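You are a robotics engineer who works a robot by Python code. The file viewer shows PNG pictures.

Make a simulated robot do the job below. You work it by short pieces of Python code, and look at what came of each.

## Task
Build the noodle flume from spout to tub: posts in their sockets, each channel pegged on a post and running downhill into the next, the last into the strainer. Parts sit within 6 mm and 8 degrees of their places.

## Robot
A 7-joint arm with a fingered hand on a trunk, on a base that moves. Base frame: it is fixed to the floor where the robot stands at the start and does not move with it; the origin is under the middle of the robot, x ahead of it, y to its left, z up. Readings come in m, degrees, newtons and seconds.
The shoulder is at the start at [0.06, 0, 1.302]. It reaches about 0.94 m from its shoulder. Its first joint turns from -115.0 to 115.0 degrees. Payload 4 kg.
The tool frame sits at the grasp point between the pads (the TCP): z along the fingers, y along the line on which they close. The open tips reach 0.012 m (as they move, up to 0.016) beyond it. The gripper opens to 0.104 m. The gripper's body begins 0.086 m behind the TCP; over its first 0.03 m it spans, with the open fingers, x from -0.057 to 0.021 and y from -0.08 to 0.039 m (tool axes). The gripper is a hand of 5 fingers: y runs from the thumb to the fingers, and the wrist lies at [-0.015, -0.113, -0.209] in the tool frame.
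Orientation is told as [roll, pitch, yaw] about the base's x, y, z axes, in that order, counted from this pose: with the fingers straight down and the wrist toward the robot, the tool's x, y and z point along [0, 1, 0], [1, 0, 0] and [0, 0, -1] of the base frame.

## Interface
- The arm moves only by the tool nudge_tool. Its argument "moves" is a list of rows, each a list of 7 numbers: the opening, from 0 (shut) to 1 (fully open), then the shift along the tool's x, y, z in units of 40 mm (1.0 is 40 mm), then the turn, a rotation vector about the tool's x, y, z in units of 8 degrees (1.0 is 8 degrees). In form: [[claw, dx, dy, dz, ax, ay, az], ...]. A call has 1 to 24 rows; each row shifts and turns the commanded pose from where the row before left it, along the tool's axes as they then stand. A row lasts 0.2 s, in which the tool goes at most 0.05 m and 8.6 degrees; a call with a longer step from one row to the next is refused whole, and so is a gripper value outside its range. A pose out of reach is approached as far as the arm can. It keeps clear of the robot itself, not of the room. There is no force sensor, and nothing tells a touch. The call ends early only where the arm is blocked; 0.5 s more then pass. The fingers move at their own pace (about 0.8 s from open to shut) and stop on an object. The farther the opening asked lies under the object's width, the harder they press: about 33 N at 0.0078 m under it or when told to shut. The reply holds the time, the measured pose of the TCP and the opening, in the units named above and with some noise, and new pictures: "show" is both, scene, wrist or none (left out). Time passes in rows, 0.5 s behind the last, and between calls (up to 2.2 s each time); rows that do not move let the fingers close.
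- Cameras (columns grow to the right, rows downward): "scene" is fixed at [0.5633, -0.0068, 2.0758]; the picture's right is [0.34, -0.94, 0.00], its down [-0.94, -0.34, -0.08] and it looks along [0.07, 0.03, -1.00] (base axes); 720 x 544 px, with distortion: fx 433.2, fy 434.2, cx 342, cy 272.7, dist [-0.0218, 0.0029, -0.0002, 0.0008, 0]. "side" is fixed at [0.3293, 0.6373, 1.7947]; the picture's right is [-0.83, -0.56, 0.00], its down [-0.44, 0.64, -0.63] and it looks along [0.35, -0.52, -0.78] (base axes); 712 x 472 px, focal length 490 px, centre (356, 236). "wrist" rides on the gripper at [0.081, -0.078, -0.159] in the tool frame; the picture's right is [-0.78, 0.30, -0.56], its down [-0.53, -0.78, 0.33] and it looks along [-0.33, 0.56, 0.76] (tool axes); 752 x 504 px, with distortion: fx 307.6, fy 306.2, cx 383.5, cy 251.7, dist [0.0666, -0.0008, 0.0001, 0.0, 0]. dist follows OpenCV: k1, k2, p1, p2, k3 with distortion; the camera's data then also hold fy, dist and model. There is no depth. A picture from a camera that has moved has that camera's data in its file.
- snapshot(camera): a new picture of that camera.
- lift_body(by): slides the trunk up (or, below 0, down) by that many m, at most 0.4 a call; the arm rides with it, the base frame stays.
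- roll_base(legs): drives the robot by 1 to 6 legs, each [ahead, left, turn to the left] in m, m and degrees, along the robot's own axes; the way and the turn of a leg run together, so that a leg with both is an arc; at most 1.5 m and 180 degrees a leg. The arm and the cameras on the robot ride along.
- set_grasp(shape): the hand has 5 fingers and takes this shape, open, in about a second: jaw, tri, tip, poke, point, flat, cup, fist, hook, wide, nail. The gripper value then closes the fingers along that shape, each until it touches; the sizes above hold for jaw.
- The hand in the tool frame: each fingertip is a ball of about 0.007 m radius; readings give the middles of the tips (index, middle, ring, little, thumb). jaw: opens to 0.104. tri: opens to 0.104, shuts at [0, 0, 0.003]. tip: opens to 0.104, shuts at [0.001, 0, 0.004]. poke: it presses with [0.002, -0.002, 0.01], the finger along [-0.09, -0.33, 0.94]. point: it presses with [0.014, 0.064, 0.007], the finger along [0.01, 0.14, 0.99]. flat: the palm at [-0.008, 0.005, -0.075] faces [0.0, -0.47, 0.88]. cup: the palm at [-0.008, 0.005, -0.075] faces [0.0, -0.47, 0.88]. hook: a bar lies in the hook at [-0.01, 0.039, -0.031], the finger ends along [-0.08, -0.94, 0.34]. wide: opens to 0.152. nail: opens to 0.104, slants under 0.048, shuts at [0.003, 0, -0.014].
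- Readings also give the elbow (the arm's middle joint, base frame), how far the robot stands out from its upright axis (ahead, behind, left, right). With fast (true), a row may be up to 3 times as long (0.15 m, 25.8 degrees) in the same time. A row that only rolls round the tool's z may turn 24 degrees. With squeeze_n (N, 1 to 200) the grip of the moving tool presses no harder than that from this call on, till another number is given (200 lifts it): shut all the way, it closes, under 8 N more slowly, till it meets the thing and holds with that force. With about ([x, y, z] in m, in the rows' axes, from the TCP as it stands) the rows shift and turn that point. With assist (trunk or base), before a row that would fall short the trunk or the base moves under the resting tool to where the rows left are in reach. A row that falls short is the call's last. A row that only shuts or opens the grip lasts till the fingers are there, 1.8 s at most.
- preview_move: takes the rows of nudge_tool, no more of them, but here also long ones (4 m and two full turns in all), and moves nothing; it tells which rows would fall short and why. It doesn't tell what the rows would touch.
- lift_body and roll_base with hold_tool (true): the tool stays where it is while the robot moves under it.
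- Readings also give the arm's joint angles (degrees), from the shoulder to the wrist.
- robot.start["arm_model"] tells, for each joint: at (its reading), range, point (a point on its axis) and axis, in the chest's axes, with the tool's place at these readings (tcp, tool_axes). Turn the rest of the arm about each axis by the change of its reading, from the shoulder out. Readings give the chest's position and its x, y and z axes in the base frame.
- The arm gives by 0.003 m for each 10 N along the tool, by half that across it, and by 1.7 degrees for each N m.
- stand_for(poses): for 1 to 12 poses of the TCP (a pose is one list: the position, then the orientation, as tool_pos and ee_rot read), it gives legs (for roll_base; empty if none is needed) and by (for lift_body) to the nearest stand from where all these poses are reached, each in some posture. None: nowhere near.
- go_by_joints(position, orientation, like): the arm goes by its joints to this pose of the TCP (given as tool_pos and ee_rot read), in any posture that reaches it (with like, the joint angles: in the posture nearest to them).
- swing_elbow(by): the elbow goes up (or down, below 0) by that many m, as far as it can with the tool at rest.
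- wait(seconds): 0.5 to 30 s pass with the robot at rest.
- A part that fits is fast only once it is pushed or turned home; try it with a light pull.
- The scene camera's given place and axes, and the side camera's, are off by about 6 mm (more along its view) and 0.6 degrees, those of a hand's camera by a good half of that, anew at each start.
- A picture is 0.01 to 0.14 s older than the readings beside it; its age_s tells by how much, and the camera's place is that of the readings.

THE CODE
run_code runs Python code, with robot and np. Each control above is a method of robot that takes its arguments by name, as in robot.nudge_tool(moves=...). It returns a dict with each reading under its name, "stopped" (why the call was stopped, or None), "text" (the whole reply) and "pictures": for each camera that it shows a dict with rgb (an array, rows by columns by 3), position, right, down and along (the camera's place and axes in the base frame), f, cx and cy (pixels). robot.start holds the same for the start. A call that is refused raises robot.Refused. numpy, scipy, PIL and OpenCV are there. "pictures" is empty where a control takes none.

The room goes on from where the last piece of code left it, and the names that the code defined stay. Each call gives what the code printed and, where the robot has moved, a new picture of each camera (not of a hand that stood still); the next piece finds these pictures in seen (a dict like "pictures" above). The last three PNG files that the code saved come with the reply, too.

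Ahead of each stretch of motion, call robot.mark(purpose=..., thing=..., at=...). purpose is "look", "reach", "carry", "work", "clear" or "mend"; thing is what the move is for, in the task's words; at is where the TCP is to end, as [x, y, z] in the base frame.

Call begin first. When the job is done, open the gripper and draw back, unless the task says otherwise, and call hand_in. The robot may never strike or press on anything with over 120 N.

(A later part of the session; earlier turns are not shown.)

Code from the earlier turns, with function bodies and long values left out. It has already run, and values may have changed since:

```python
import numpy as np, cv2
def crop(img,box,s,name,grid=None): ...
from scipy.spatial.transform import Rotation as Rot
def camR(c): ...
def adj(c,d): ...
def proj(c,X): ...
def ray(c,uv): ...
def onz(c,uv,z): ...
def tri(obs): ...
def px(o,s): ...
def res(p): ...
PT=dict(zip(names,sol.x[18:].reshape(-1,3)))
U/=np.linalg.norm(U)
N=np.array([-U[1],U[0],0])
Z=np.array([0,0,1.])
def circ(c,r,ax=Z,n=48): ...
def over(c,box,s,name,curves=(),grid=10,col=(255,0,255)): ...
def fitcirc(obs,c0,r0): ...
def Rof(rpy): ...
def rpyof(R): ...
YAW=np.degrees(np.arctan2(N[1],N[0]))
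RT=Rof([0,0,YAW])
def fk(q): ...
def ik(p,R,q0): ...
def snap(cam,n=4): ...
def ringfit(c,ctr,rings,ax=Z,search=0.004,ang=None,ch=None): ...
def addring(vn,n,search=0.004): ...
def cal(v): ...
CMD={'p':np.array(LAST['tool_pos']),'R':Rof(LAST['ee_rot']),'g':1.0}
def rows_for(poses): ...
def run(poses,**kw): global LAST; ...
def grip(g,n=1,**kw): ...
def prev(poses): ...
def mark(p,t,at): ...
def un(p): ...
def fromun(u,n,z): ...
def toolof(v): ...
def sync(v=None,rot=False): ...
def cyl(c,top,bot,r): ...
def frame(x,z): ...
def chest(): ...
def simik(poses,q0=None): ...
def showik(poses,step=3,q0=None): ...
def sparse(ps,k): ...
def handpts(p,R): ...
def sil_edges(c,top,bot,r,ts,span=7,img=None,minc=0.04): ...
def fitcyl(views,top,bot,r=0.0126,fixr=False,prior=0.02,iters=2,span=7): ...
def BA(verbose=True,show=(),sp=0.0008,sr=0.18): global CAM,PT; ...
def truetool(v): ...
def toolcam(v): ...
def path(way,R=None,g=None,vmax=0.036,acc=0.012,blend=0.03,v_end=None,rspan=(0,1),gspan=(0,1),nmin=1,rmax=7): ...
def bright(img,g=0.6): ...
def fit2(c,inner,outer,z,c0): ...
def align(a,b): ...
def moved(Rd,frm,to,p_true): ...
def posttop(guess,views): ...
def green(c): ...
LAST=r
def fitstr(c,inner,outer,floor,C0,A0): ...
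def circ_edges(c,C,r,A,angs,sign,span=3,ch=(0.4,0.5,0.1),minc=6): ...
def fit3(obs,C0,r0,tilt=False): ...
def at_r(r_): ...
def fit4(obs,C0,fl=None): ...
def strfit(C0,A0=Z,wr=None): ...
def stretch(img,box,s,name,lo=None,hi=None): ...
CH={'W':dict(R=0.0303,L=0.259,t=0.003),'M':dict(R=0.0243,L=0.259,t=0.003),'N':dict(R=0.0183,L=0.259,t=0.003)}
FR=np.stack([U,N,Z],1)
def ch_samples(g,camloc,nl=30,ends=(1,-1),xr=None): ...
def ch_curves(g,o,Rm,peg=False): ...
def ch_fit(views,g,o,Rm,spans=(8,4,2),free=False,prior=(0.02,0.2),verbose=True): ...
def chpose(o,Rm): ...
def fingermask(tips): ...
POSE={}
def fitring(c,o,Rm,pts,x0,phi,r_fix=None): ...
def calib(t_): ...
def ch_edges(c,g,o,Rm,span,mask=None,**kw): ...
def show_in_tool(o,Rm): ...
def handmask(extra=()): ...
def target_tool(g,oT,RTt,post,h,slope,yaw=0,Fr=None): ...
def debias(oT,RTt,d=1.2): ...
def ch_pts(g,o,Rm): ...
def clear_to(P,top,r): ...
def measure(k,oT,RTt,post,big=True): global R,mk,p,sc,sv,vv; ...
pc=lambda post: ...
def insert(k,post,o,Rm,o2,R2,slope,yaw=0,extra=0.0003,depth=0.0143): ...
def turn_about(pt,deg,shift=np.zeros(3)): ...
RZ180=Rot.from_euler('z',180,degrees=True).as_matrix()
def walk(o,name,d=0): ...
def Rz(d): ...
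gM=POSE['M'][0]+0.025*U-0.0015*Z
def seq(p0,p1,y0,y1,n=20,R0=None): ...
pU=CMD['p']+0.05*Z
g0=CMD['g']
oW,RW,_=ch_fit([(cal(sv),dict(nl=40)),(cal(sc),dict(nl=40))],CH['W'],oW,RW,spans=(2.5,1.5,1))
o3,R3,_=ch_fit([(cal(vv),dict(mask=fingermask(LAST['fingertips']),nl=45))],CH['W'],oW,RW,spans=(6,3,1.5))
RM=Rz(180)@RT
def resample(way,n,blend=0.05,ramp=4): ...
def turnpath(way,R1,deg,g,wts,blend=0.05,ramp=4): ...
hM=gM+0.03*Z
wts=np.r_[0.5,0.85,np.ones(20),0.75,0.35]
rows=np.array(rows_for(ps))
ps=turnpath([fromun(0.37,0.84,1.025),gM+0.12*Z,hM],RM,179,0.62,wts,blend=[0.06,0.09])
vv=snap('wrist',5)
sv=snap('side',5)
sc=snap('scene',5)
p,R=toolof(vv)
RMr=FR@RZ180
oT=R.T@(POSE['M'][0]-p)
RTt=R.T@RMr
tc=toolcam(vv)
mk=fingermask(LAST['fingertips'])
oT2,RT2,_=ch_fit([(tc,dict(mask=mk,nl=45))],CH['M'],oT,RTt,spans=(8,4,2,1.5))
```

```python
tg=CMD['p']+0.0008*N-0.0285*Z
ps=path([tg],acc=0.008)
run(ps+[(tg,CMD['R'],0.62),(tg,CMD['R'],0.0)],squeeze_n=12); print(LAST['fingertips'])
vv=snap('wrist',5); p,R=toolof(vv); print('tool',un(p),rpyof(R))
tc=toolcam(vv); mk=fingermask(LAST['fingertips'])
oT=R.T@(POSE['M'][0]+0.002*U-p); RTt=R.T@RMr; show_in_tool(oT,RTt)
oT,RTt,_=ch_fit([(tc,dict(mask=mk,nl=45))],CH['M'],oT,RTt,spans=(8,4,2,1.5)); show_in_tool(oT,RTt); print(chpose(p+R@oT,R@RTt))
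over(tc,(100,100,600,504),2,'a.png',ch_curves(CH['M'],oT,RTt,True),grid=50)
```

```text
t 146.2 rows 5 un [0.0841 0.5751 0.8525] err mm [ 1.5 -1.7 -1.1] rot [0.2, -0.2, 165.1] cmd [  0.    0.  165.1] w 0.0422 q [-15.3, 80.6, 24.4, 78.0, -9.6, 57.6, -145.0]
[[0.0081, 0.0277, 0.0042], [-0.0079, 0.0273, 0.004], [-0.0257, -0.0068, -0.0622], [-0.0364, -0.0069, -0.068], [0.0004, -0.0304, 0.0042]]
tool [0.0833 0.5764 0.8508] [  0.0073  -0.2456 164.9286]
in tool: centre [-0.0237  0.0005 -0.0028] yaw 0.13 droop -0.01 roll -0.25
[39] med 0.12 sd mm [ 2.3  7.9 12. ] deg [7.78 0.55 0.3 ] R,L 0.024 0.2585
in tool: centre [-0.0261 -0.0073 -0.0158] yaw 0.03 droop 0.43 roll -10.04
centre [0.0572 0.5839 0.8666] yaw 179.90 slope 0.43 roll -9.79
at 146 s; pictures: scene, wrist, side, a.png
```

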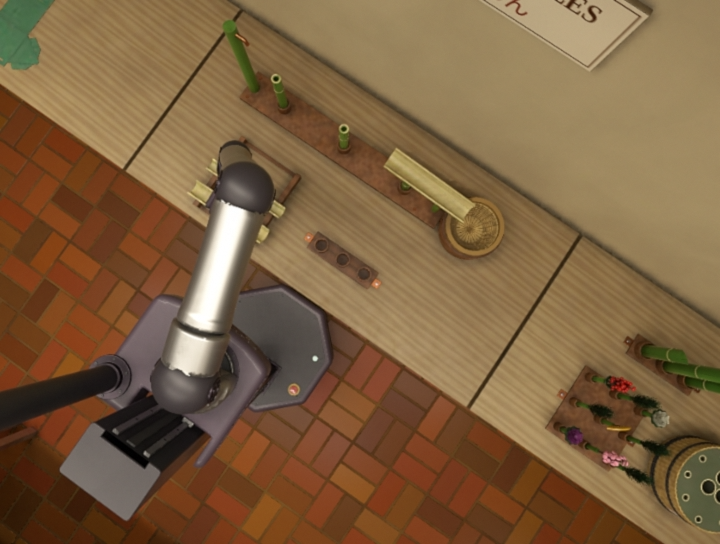

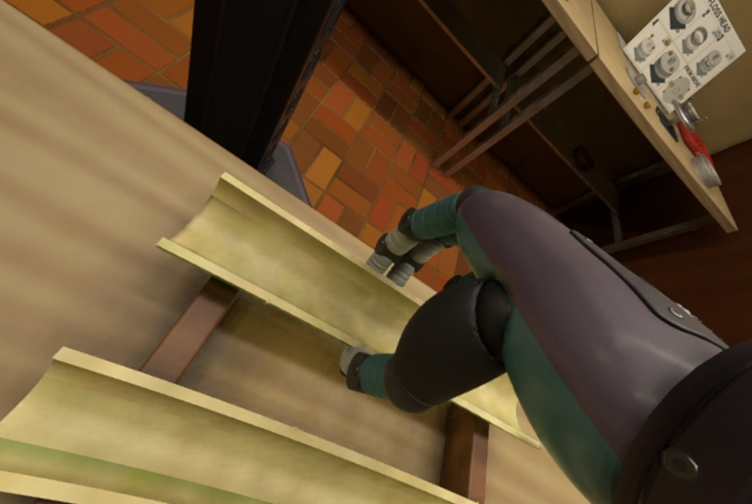

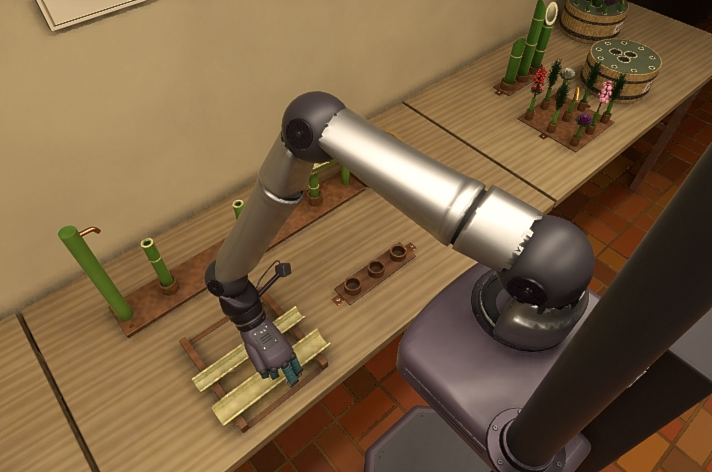

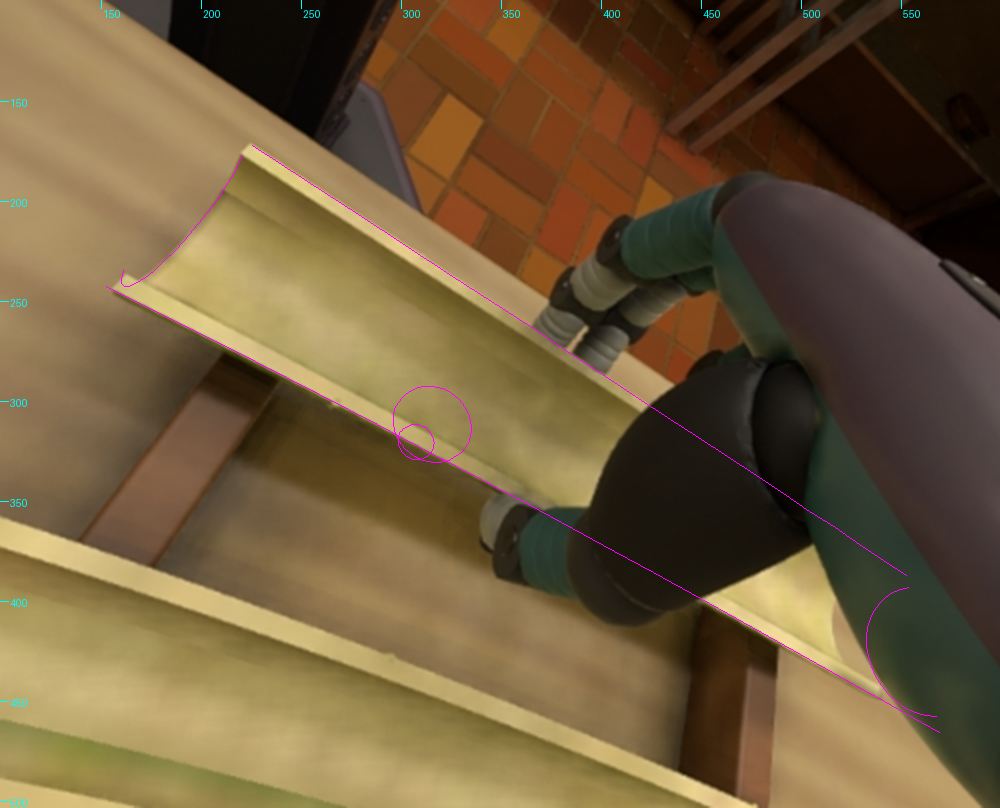

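```python
im=vv['rgb'].copy(); im[mk]=(im[mk]*0.6+np.array([100,0,0])).astype(np.uint8)
crop(im,(420,340,600,480),6,'a.png',10)
```

```text
at 146 s; pictures: a.png
```

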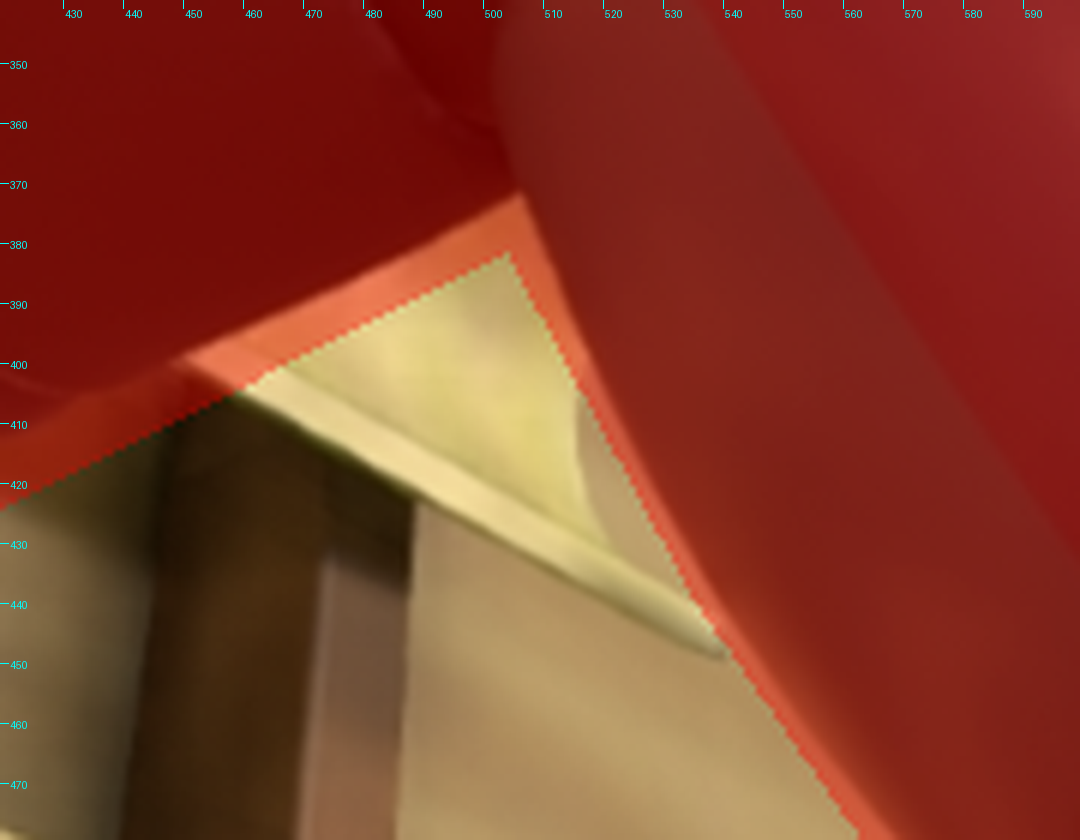

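```python
oT=R.T@(POSE['M'][0]+0.002*U-p); RTt=R.T@RMr
oT,RTt,_=ch_fit([(tc,dict(mask=mk,nl=45))],CH['M'],oT,RTt,spans=(5,3),prior=(0.0008,0.01)); show_in_tool(oT,RTt)
oT,RTt,_=ch_fit([(tc,dict(mask=mk,nl=45))],CH['M'],oT,RTt,spans=(2.5,1.5),prior=(0.002,0.03)); show_in_tool(oT,RTt); print(chpose(p+R@oT,R@RTt))
over(tc,(100,100,600,504),2,'a.png',ch_curves(CH['M'],oT,RTt,True),grid=50)
sv=snap('side',6); sc=snap('scene',6)
o2,R2,_=ch_fit([(cal(sv),dict(nl=40)),(cal(sc),dict(nl=40))],CH['M'],POSE['M'][0],RMr,spans=(2.5,1.5,1)); print(chpose(o2,R2))
# plan the carry
oD,RD=debias(oT,RTt)
Rdroop=Rot.from_euler('y',2.0,degrees=True).as_matrix()
q_,Q_=target_tool(CH['M'],oD,RD@Rdroop,PT['qM'],0.010,5.6); print(un(q_),rpyof(Q_))
```

```text
[49] med 0.14 sd mm [0.2 0.2 0.3] deg [0.47 0.19 0.08] R,L 0.024 0.2585
in tool: centre [-0.0235 -0.0013 -0.0021] yaw -0.08 droop 0.04 roll -0.45
[49] med 0.17 sd mm [0.4 0.4 0.8] deg [1.13 0.42 0.15] R,L 0.024 0.2585
in tool: centre [-0.0235 -0.0014 -0.0021] yaw -0.08 droop 0.07 roll -0.54
centre [0.0598 0.5779 0.853 ] yaw 179.79 slope 0.08 roll -0.29
[76, 42] med 0.18 sd mm [0.2 0.2 0.5] deg [0.54 0.26 0.11] R,L 0.024 0.2585
centre [0.0573 0.577  0.8544] yaw 179.77 slope 0.76 roll 1.22
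[0.2517 0.9328 1.0049] [  3.5286   0.6555 -14.8206]
at 146 s; pictures: a.png
```

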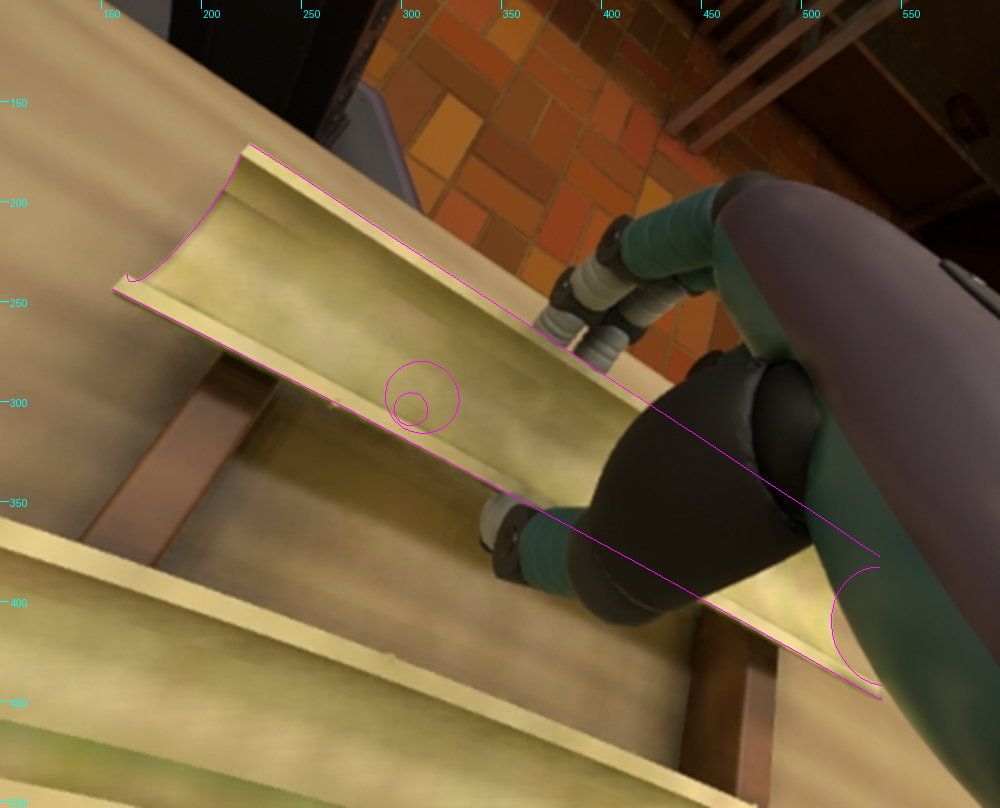

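```python
mark('carry','medium channel',q_-0.024*Z)
run(path([CMD['p']+0.075*Z],acc=0.007,vmax=0.03))
vv=snap('wrist',5); p,R=toolof(vv); tc=toolcam(vv); mk=fingermask(LAST['fingertips']); print(LAST['fingertips'])
oT1,RT1,_=ch_fit([(tc,dict(mask=mk,nl=45))],CH['M'],oT,RTt@Rot.from_euler('y',1.0,degrees=True).as_matrix(),spans=(7,4),prior=(0.0008,0.03)); show_in_tool(oT1,RT1)
oT1,RT1,_=ch_fit([(tc,dict(mask=mk,nl=45))],CH['M'],oT1,RT1,spans=(2.5,1.5),prior=(0.002,0.03)); show_in_tool(oT1,RT1); print(chpose(p+R@oT1,R@RT1))
over(tc,(100,100,600,504),2,'a.png',ch_curves(CH['M'],oT1,RT1,True),grid=50)
sv=snap('side',8); crop(sv['rgb'],(185,280,345,435),6,'b.png',10)
```

```text
t 148.1 rows 6 un [0.0844 0.5754 0.9275] err mm [ 1.9 -1.4 -1.1] rot [0.2, -0.2, 165.0] cmd [  0.    0.  165.1] w 0.0418 q [-13.8, 70.3, 26.1, 84.9, -7.4, 60.9, -143.6]
[[0.0081, 0.0277, 0.0042], [-0.01, 0.0285, 0.0037], [-0.0249, -0.005, -0.066], [-0.0374, -0.0063, -0.0698], [0.0004, -0.0304, 0.0042]]
[48] med 0.14 sd mm [0.3 0.3 0.5] deg [0.71 0.28 0.11] R,L 0.024 0.2585
in tool: centre [-0.0242 -0.0012 -0.0022] yaw 0.34 droop 1.05 roll -1.42
[46] med 0.12 sd mm [0.4 0.4 0.7] deg [0.96 0.37 0.15] R,L 0.024 0.2585
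in tool: centre [-0.0244 -0.0014 -0.0026] yaw 0.39 droop 1.24 roll -1.96
centre [0.0606 0.5781 0.9305] yaw -179.77 slope 1.22 roll -1.72
at 148 s; pictures: scene, wrist, side, a.png, b.png
```

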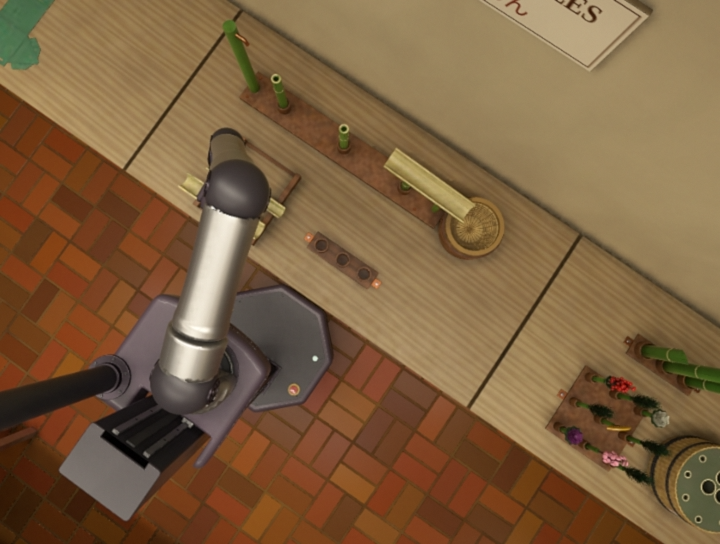

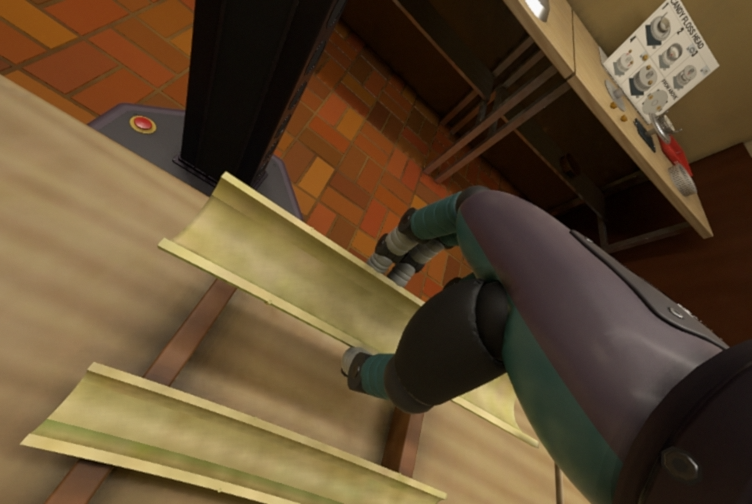

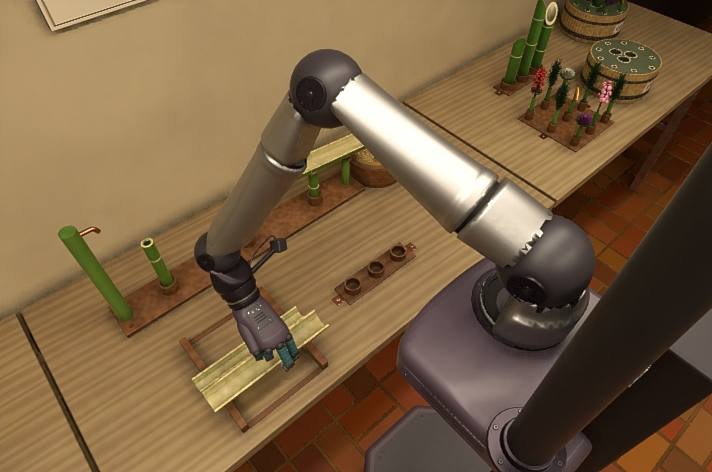

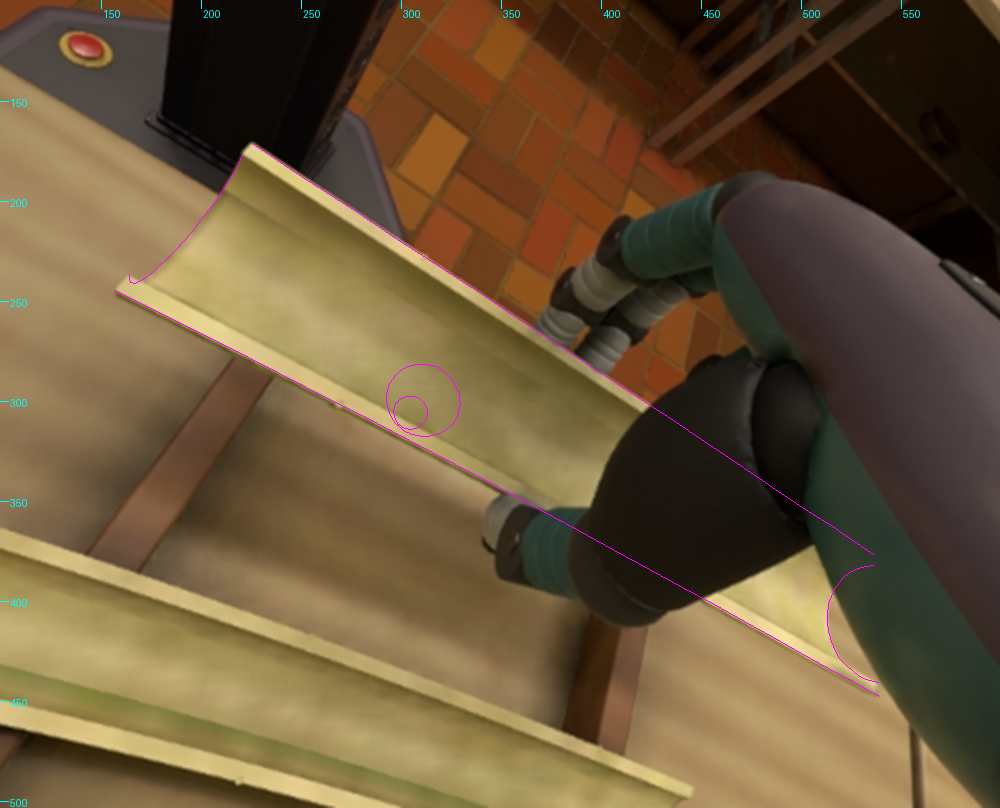

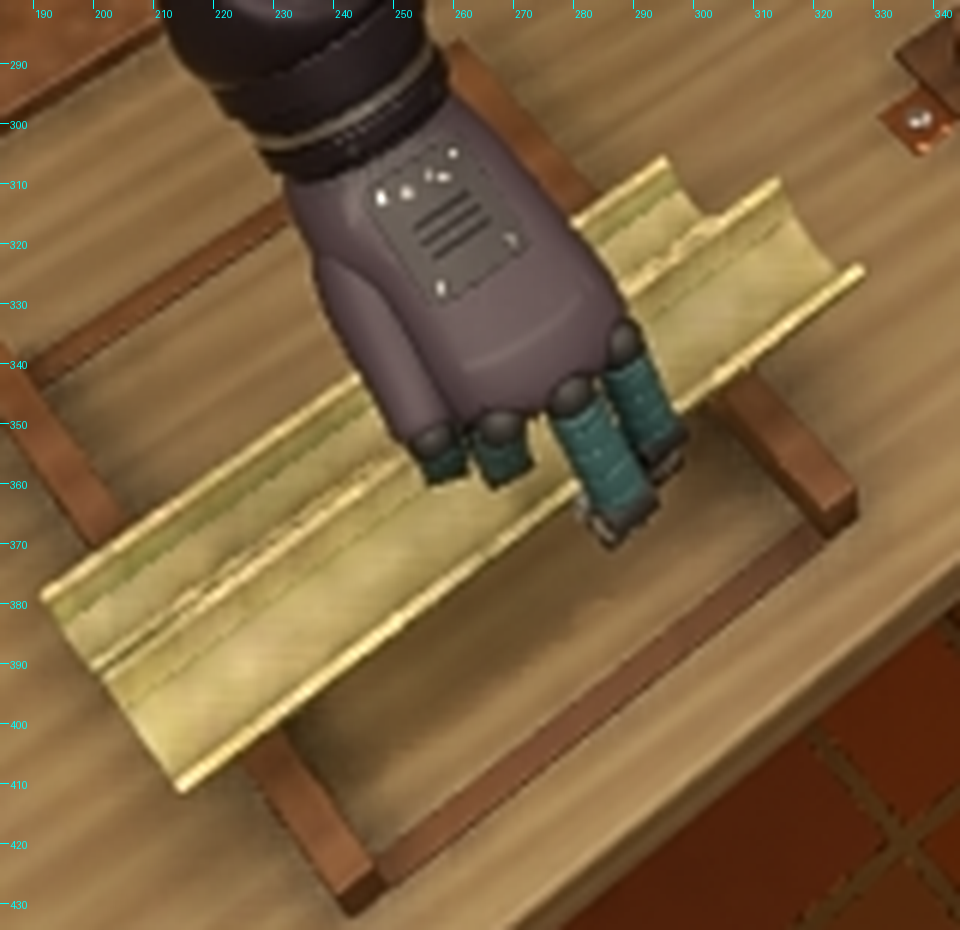

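```python
oT,RTt=oT1,RT1
oD,RD=debias(oT,RTt)
q_,Q_=target_tool(CH['M'],oD,RD,PT['qM'],0.016,5.6); print(un(q_),rpyof(Q_))
from scipy.spatial import cKDTree
def dense_pts(g,o,Rm):
    xs=np.linspace(-g['L']/2,g['L']/2,130); a=np.linspace(0,np.pi,25)
    return o+np.array([[x,r*np.cos(t),-r*np.sin(t)] for x in xs for t in a for r in (g['R'],g['R']-g['t'])])@Rm.T
TW=cKDTree(dense_pts(CH['W'],*POSE['Wset'])); TN=cKDTree(dense_pts(CH['N'],POSE['N'][0],FR))
wts=np.r_[0.45,0.8,np.ones(19),0.8,0.5,0.2]
ps=turnpath([fromun(0.17,0.70,1.035),q_+0.028*Z-0.0*N,q_],Q_,-180,0.0,wts,blend=[0.1,0.035],ramp=5)
rows=np.array(rows_for(ps)); print(np.linalg.norm(rows[:,1:4],axis=1).max()*40,np.linalg.norm(rows[:,4:],axis=1).max()*8)
for i,(a,Rr,_) in enumerate(ps):
    P_=ch_pts(CH['M'],a+Rr@oD,Rr@RD)
    print(i,un(a).round(3),round(rpyof(Rr)[2]-YAW,0),'qT %.3f qM %.3f pole %.3f W %.3f N %.3f nmax %.3f'%(clear_to(P_,PT['qT'],0.0125),clear_to(P_,PT['qM'],0.0125),clear_to(P_,fromun(-0.109,0.93,1.111),0.05),TW.query(P_)[0].min(),TN.query(P_)[0].min(),max(un(x)[1] for x in P_)))
showik(ps,6); print(robot.preview_move(moves=rows_for(ps))['text'])
```

```text
[0.2508 0.9331 1.0109] [  4.3665  -0.7249 -15.4021]
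22.041663095713005 8.298281711266917
0 [0.085 0.58  0.931] 176.0 qT 0.308 qM 0.321 pole 0.268 W 0.352 N 0.075 nmax 0.614
1 [0.089 0.586 0.936] 170.0 qT 0.287 qM 0.325 pole 0.247 W 0.354 N 0.069 nmax 0.637
2 [0.095 0.594 0.944] 161.0 qT 0.255 qM 0.321 pole 0.221 W 0.357 N 0.071 nmax 0.667
3 [0.103 0.606 0.954] 153.0 qT 0.222 qM 0.305 pole 0.198 W 0.357 N 0.080 nmax 0.698
4 [0.114 0.621 0.967] 145.0 qT 0.189 qM 0.277 pole 0.179 W 0.350 N 0.087 nmax 0.730
5 [0.124 0.636 0.979] 136.0 qT 0.161 qM 0.244 pole 0.170 W 0.335 N 0.095 nmax 0.759
6 [0.135 0.651 0.991] 128.0 qT 0.142 qM 0.206 pole 0.167 W 0.313 N 0.105 nmax 0.787
7 [0.145 0.667 1.002] 120.0 qT 0.134 qM 0.168 pole 0.161 W 0.286 N 0.115 nmax 0.813
8 [0.155 0.685 1.011] 112.0 qT 0.123 qM 0.133 pole 0.166 W 0.256 N 0.125 nmax 0.837
9 [0.164 0.703 1.019] 103.0 qT 0.124 qM 0.100 pole 0.181 W 0.223 N 0.132 nmax 0.858
10 [0.173 0.722 1.026] 95.0 qT 0.138 qM 0.074 pole 0.202 W 0.191 N 0.139 nmax 0.877
11 [0.182 0.741 1.031] 87.0 qT 0.160 qM 0.056 pole 0.229 W 0.161 N 0.147 nmax 0.896
12 [0.19  0.761 1.034] 78.0 qT 0.187 qM 0.048 pole 0.254 W 0.133 N 0.156 nmax 0.916
13 [0.198 0.782 1.036] 70.0 qT 0.205 qM 0.052 pole 0.267 W 0.108 N 0.167 nmax 0.934
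14 [0.206 0.803 1.037] 62.0 qT 0.210 qM 0.059 pole 0.265 W 0.087 N 0.178 nmax 0.949
15 [0.213 0.824 1.037] 53.0 qT 0.206 qM 0.066 pole 0.250 W 0.067 N 0.186 nmax 0.961
16 [0.22  0.844 1.037] 45.0 qT 0.190 qM 0.070 pole 0.230 W 0.050 N 0.197 nmax 0.970
17 [0.227 0.865 1.038] 37.0 qT 0.167 qM 0.070 pole 0.214 W 0.038 N 0.212 nmax 0.976
18 [0.234 0.886 1.038] 29.0 qT 0.149 qM 0.066 pole 0.203 W 0.033 N 0.232 nmax 0.980
19 [0.242 0.907 1.038] 20.0 qT 0.138 qM 0.050 pole 0.198 W 0.034 N 0.254 nmax 0.982
20 [0.247 0.923 1.033] 12.0 qT 0.133 qM 0.039 pole 0.200 W 0.031 N 0.273 nmax 0.978
21 [0.25  0.931 1.024] 5.0 qT 0.131 qM 0.029 pole 0.202 W 0.024 N 0.282 nmax 0.969
22 [0.251 0.933 1.015] 1.0 qT 0.130 qM 0.020 pole 0.203 W 0.018 N 0.283 nmax 0.960
23 [0.251 0.933 1.011] -0.0 qT 0.130 qM 0.016 pole 0.203 W 0.017 N 0.281 nmax 0.955
0 [ -13.   70.   26.   85.   -6.   60. -142.] 0.0 elbow [0.26 0.6  1.42] wrist [0.08 0.69 1.14]
6 [   5.   60.   26.   92.   14.   50. -126.] 0.0 elbow [0.35 0.58 1.48] wrist [0.21 0.74 1.2 ]
12 [  14.   54.   23.   91.   33.   36. -105.] 0.0 elbow [0.4  0.55 1.51] wrist [0.31 0.76 1.24]
18 [  6.  56.  11.  83.  49.  16. -74.] 0.0 elbow [0.36 0.56 1.5 ] wrist [0.31 0.8  1.24]
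23 [-12.  61. -11.  76.  58.   8. -43.] 0.0 elbow [0.26 0.58 1.47] wrist [0.28 0.82 1.22]
every row is in reach
fingertips at the last pose, as now bent (base frame): [[1.025, 0.114, 1.007], [1.02, 0.098, 1.005], [0.982, 0.086, 1.074], [0.978, 0.075, 1.077], [0.967, 0.122, 1.006]]
at 148 s; pictures: scene, wrist, side
```

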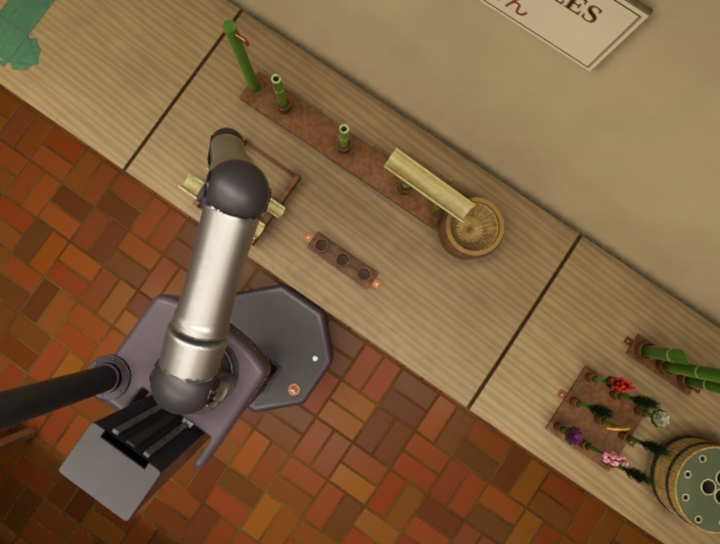

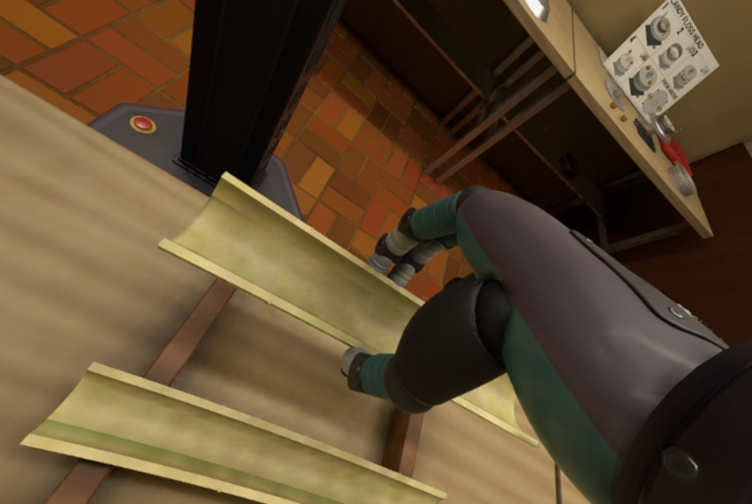

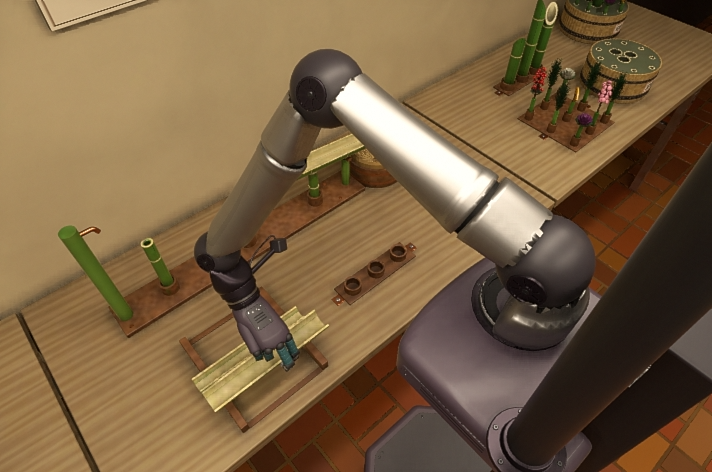

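```python
run(ps); print(LAST['fingertips'])
def measure(k,oT,RTt,post,big=True):
    global vv,sv,sc,p,R,mk
    vv=snap('wrist',5); sv=snap('side',8); sc=snap('scene',8); tc=toolcam(vv); mk=fingermask(LAST['fingertips']); p,R=toolof(vv)
    if big: oT,RTt,_=ch_fit([(tc,dict(mask=mk,nl=45))],CH[k],oT,RTt,spans=(6,4),prior=(0.0008,0.03),verbose=False)
    oT,RTt,_=ch_fit([(tc,dict(mask=mk,nl=45))],CH[k],oT,RTt,spans=(2.5,1.5),prior=(0.001,0.02)); show_in_tool(oT,RTt)
    oD,RD=debias(oT,RTt); o,Rm=p+R@oD,R@RD
    print('wrist:',chpose(o,Rm),'tip-post mm',((un(o+Rm@CH[k]['tip'])-un(post))*1000).round(1))
    o2,R2,_=ch_fit([(cal(sv),dict(nl=40)),(cal(sc),dict(nl=40))],CH[k],o,Rm,spans=(2.5,1.5,1))
    print('fixed:',chpose(o2,R2),'tip-post mm',((un(o2+R2@CH[k]['tip'])-un(post))*1000).round(1))
    print('tool',un(p),'reading',un(np.array(LAST['tool_pos'])),'cmd',un(CMD['p']))
    return oT,RTt,o,Rm,o2,R2
oT,RTt,o,Rm,o2,R2=measure('M',oT,RTt,PT['qM'])
over(cal(vv),(100,100,600,504),2,'a.png',ch_curves(CH['M'],p+R@oT,R@RTt,True)+pc(PT['qM']),grid=50)
crop(sv['rgb'],(190,130,320,250),9,'b.png',10)
over(cal(sv),(190,130,320,250),9,'c.png',ch_curves(CH['M'],o2,R2,True)+pc(PT['qM']))
```

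```text
t 153.6 rows 24 un [0.2525 0.9326 1.0104] err mm [ 1.7 -0.5 -0.5] rot [4.1, -0.7, -15.3] cmd [  4.4  -0.7 -15.4] w 0.0422 q [-11.5, 61.0, -10.2, 77.0, 55.5, 7.3, -41.8]
[[0.0081, 0.0277, 0.0042], [-0.01, 0.0285, 0.0037], [-0.0246, -0.0046, -0.0653], [-0.0374, -0.0063, -0.0698], [0.0004, -0.0304, 0.0042]]
[43] med 0.12 sd mm [0.3 0.4 0.8] deg [0.67 0.43 0.17] R,L 0.024 0.2585
in tool: centre [-0.0241 -0.0018 -0.0025] yaw -0.13 droop 1.57 roll -2.04
wrist: centre [0.2759 0.9299 1.0098] yaw -0.42 slope 5.59 roll -0.06 tip-post mm [ 0.6 -1.2 14.2]
[72, 66] med 0.16 sd mm [0.3 0.2 0.3] deg [0.35 0.21 0.16] R,L 0.024 0.2585
fixed: centre [0.2757 0.9317 1.0096] yaw -0.51 slope 5.29 roll 0.45 tip-post mm [ 0.6  1.1 13.7]
tool [0.2517 0.9319 1.009 ] reading [0.2525 0.9326 1.0104] cmd [0.2508 0.9331 1.0109]
at 154 s; pictures: scene, wrist, side, a.png, b.png, c.png
```

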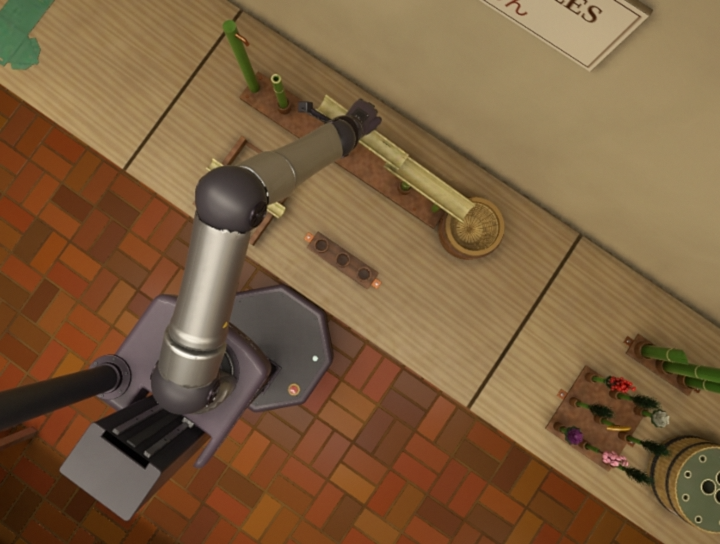

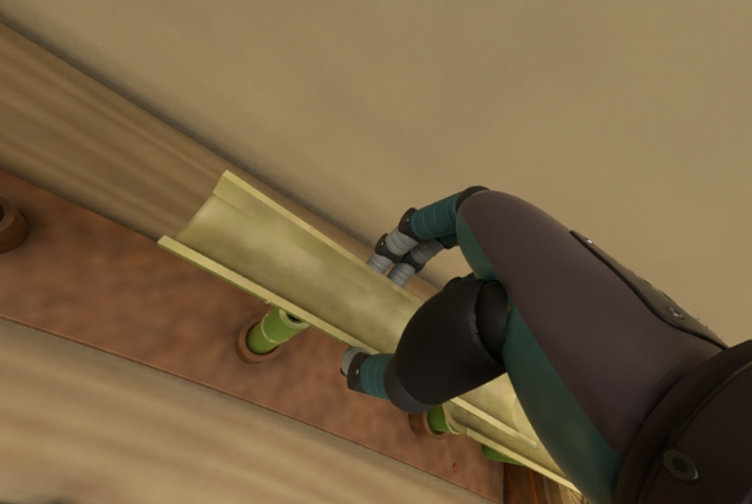

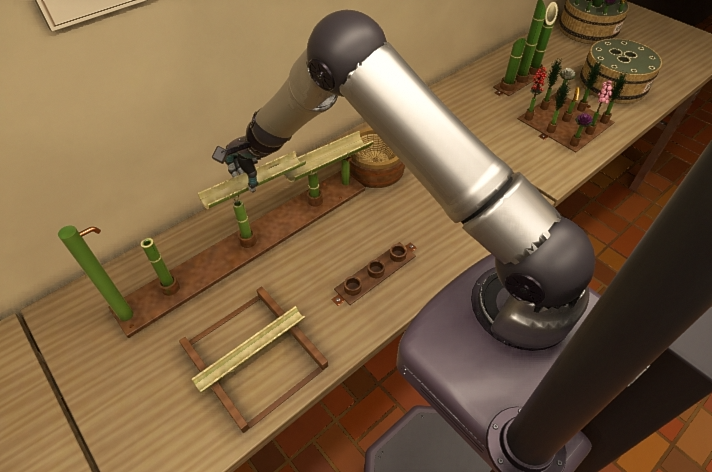

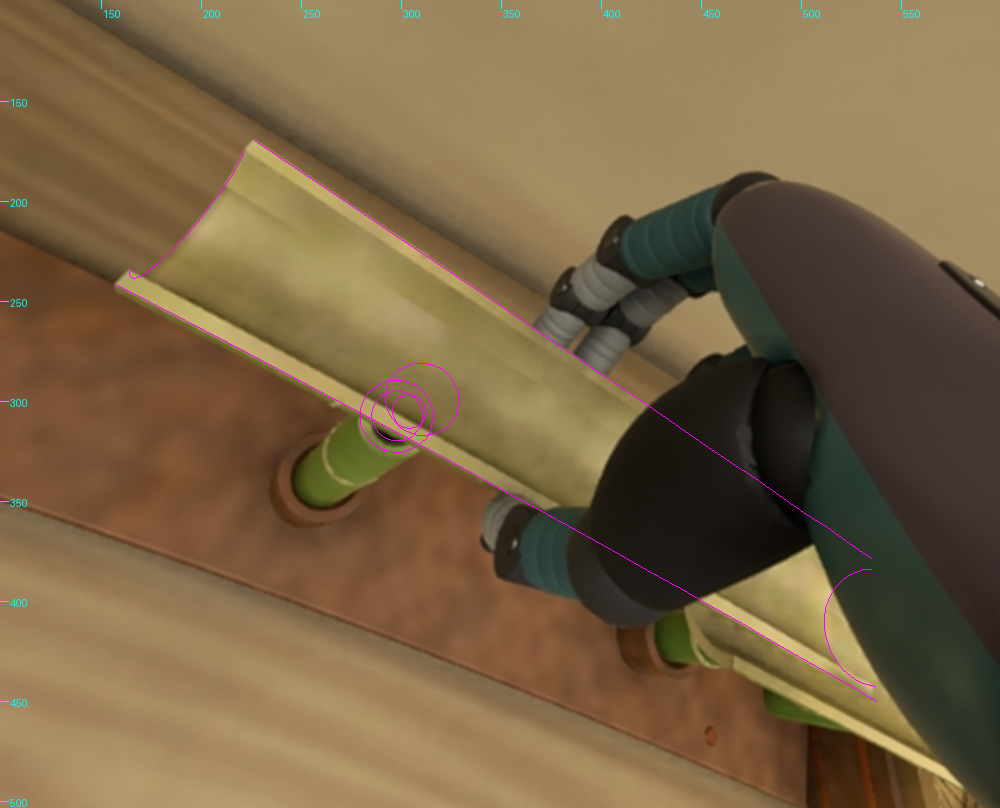

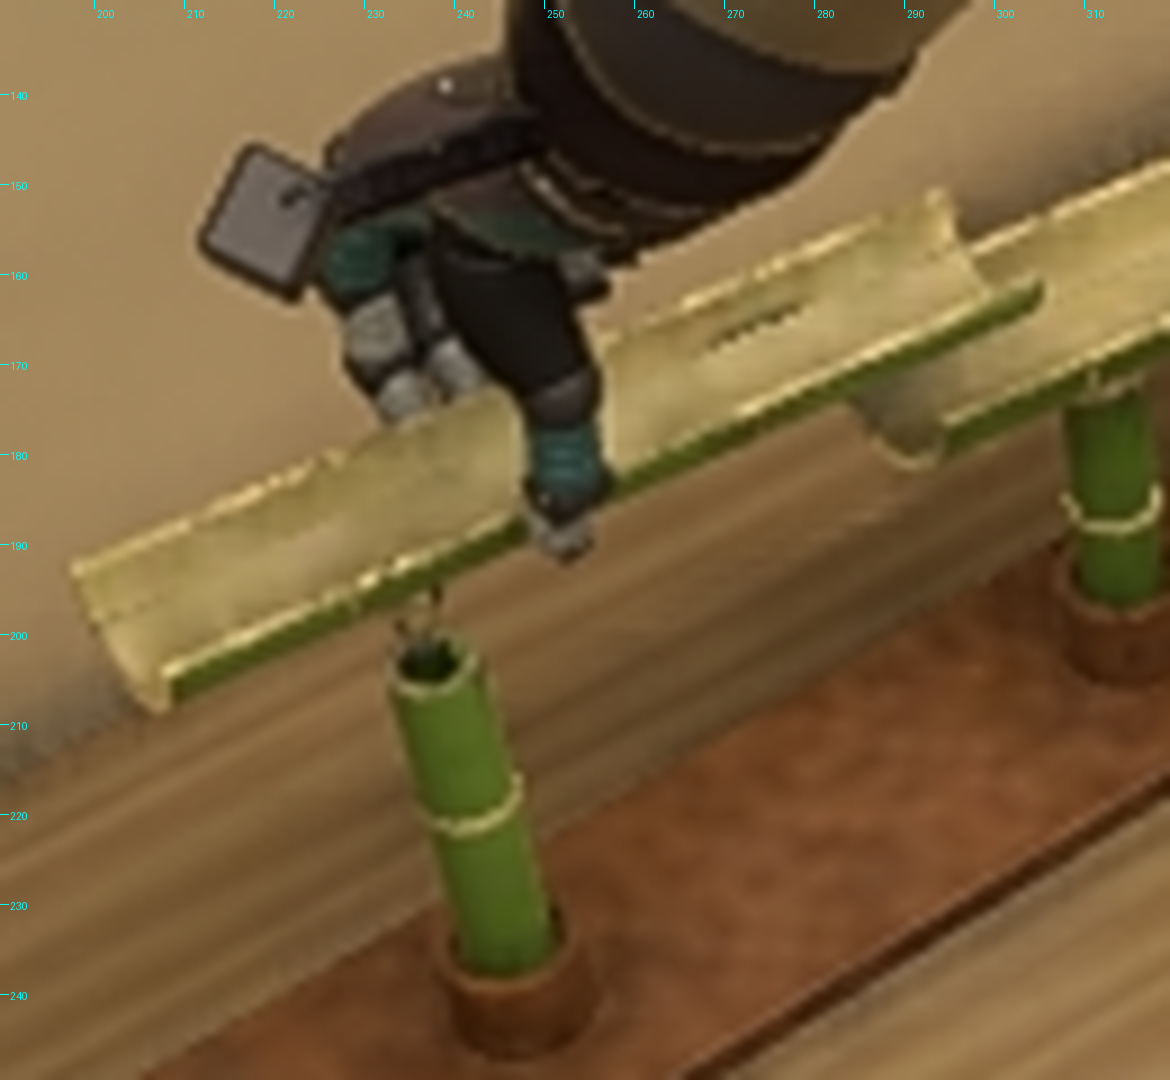

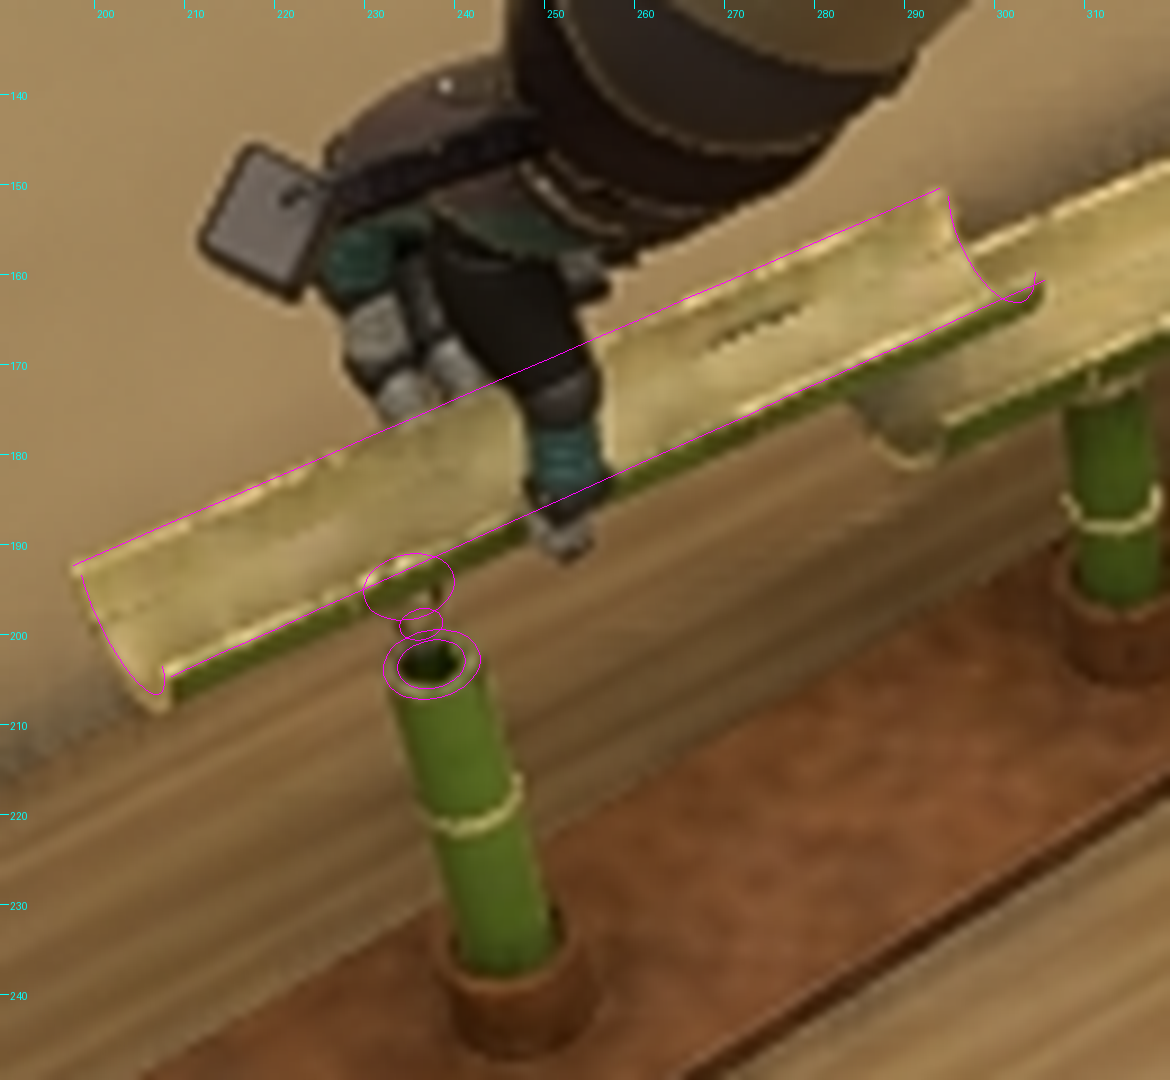

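```python
Rs=FR@Rot.from_euler('ZYX',[0.2,7,0],degrees=True).as_matrix(); os_=PT['qM']-0.0135*Z-Rs@CH['M']['tip']
print('seated',chpose(os_,Rs),'gap to W',TW.query(dense_pts(CH['M'],os_,Rs))[0].min())
ps=insert('M',PT['qM'],o,Rm,o2,R2,6.3,yaw=0.2,depth=0.0135)
print([un(x[0]) for x in ps])
run(ps); print(LAST['fingertips'])
oT,RTt,o,Rm,o2,R2=measure('M',oT,RTt,PT['qM'])
crop(sv['rgb'],(190,130,320,250),9,'b.png',10)
over(cal(vv),(100,100,600,504),2,'a.png',ch_curves(CH['M'],p+R@oT,R@RTt,True)+pc(PT['qM']),grid=50)
```

```text
seated centre [0.2763 0.9317 0.9807] yaw 0.20 slope 7.00 roll 0.00 gap to W 0.00021942939509265224
[array([0.2508, 0.9337, 1.0041]), array([0.2508, 0.9337, 1.0002]), array([0.2508, 0.9337, 0.9963]), array([0.2508, 0.9337, 0.9925]), array([0.2508, 0.9337, 0.9886]), array([0.2508, 0.9337, 0.9847]), array([0.2508, 0.9337, 0.9826])]
t 155.3 rows 7 un [0.2521 0.9323 0.9807] err mm [ 1.3 -1.4 -1.9] rot [5.1, -0.4, -14.9] cmd [  5.3  -0.5 -14.7] w 0.0422 q [-6.9, 64.3, -3.7, 75.2, 54.8, 4.3, -45.5]
[[0.0081, 0.0277, 0.0042], [-0.01, 0.0285, 0.0037], [-0.0246, -0.0046, -0.0653], [-0.0374, -0.0063, -0.0698], [0.0004, -0.0304, 0.0042]]
[50] med 0.15 sd mm [0.3 0.3 0.5] deg [0.67 0.28 0.11] R,L 0.024 0.2585
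in tool: centre [-0.0241 -0.0018 -0.0022] yaw -0.19 droop 2.28 roll -1.98
wrist: centre [0.2752 0.9308 0.9807] yaw 0.06 slope 7.30 roll -0.13 tip-post mm [ -1.3  -0.8 -13.2]
[63, 52] med 0.16 sd mm [0.3 0.2 0.3] deg [0.36 0.24 0.17] R,L 0.024 0.2585
fixed: centre [0.2757 0.9328 0.9804] yaw 0.02 slope 7.17 roll -0.04 tip-post mm [ -0.6   1.3 -13.6]
tool [0.251  0.9326 0.9807] reading [0.2521 0.9323 0.9807] cmd [0.2508 0.9337 0.9826]
at 155 s; pictures: scene, wrist, side, b.png, a.png
```

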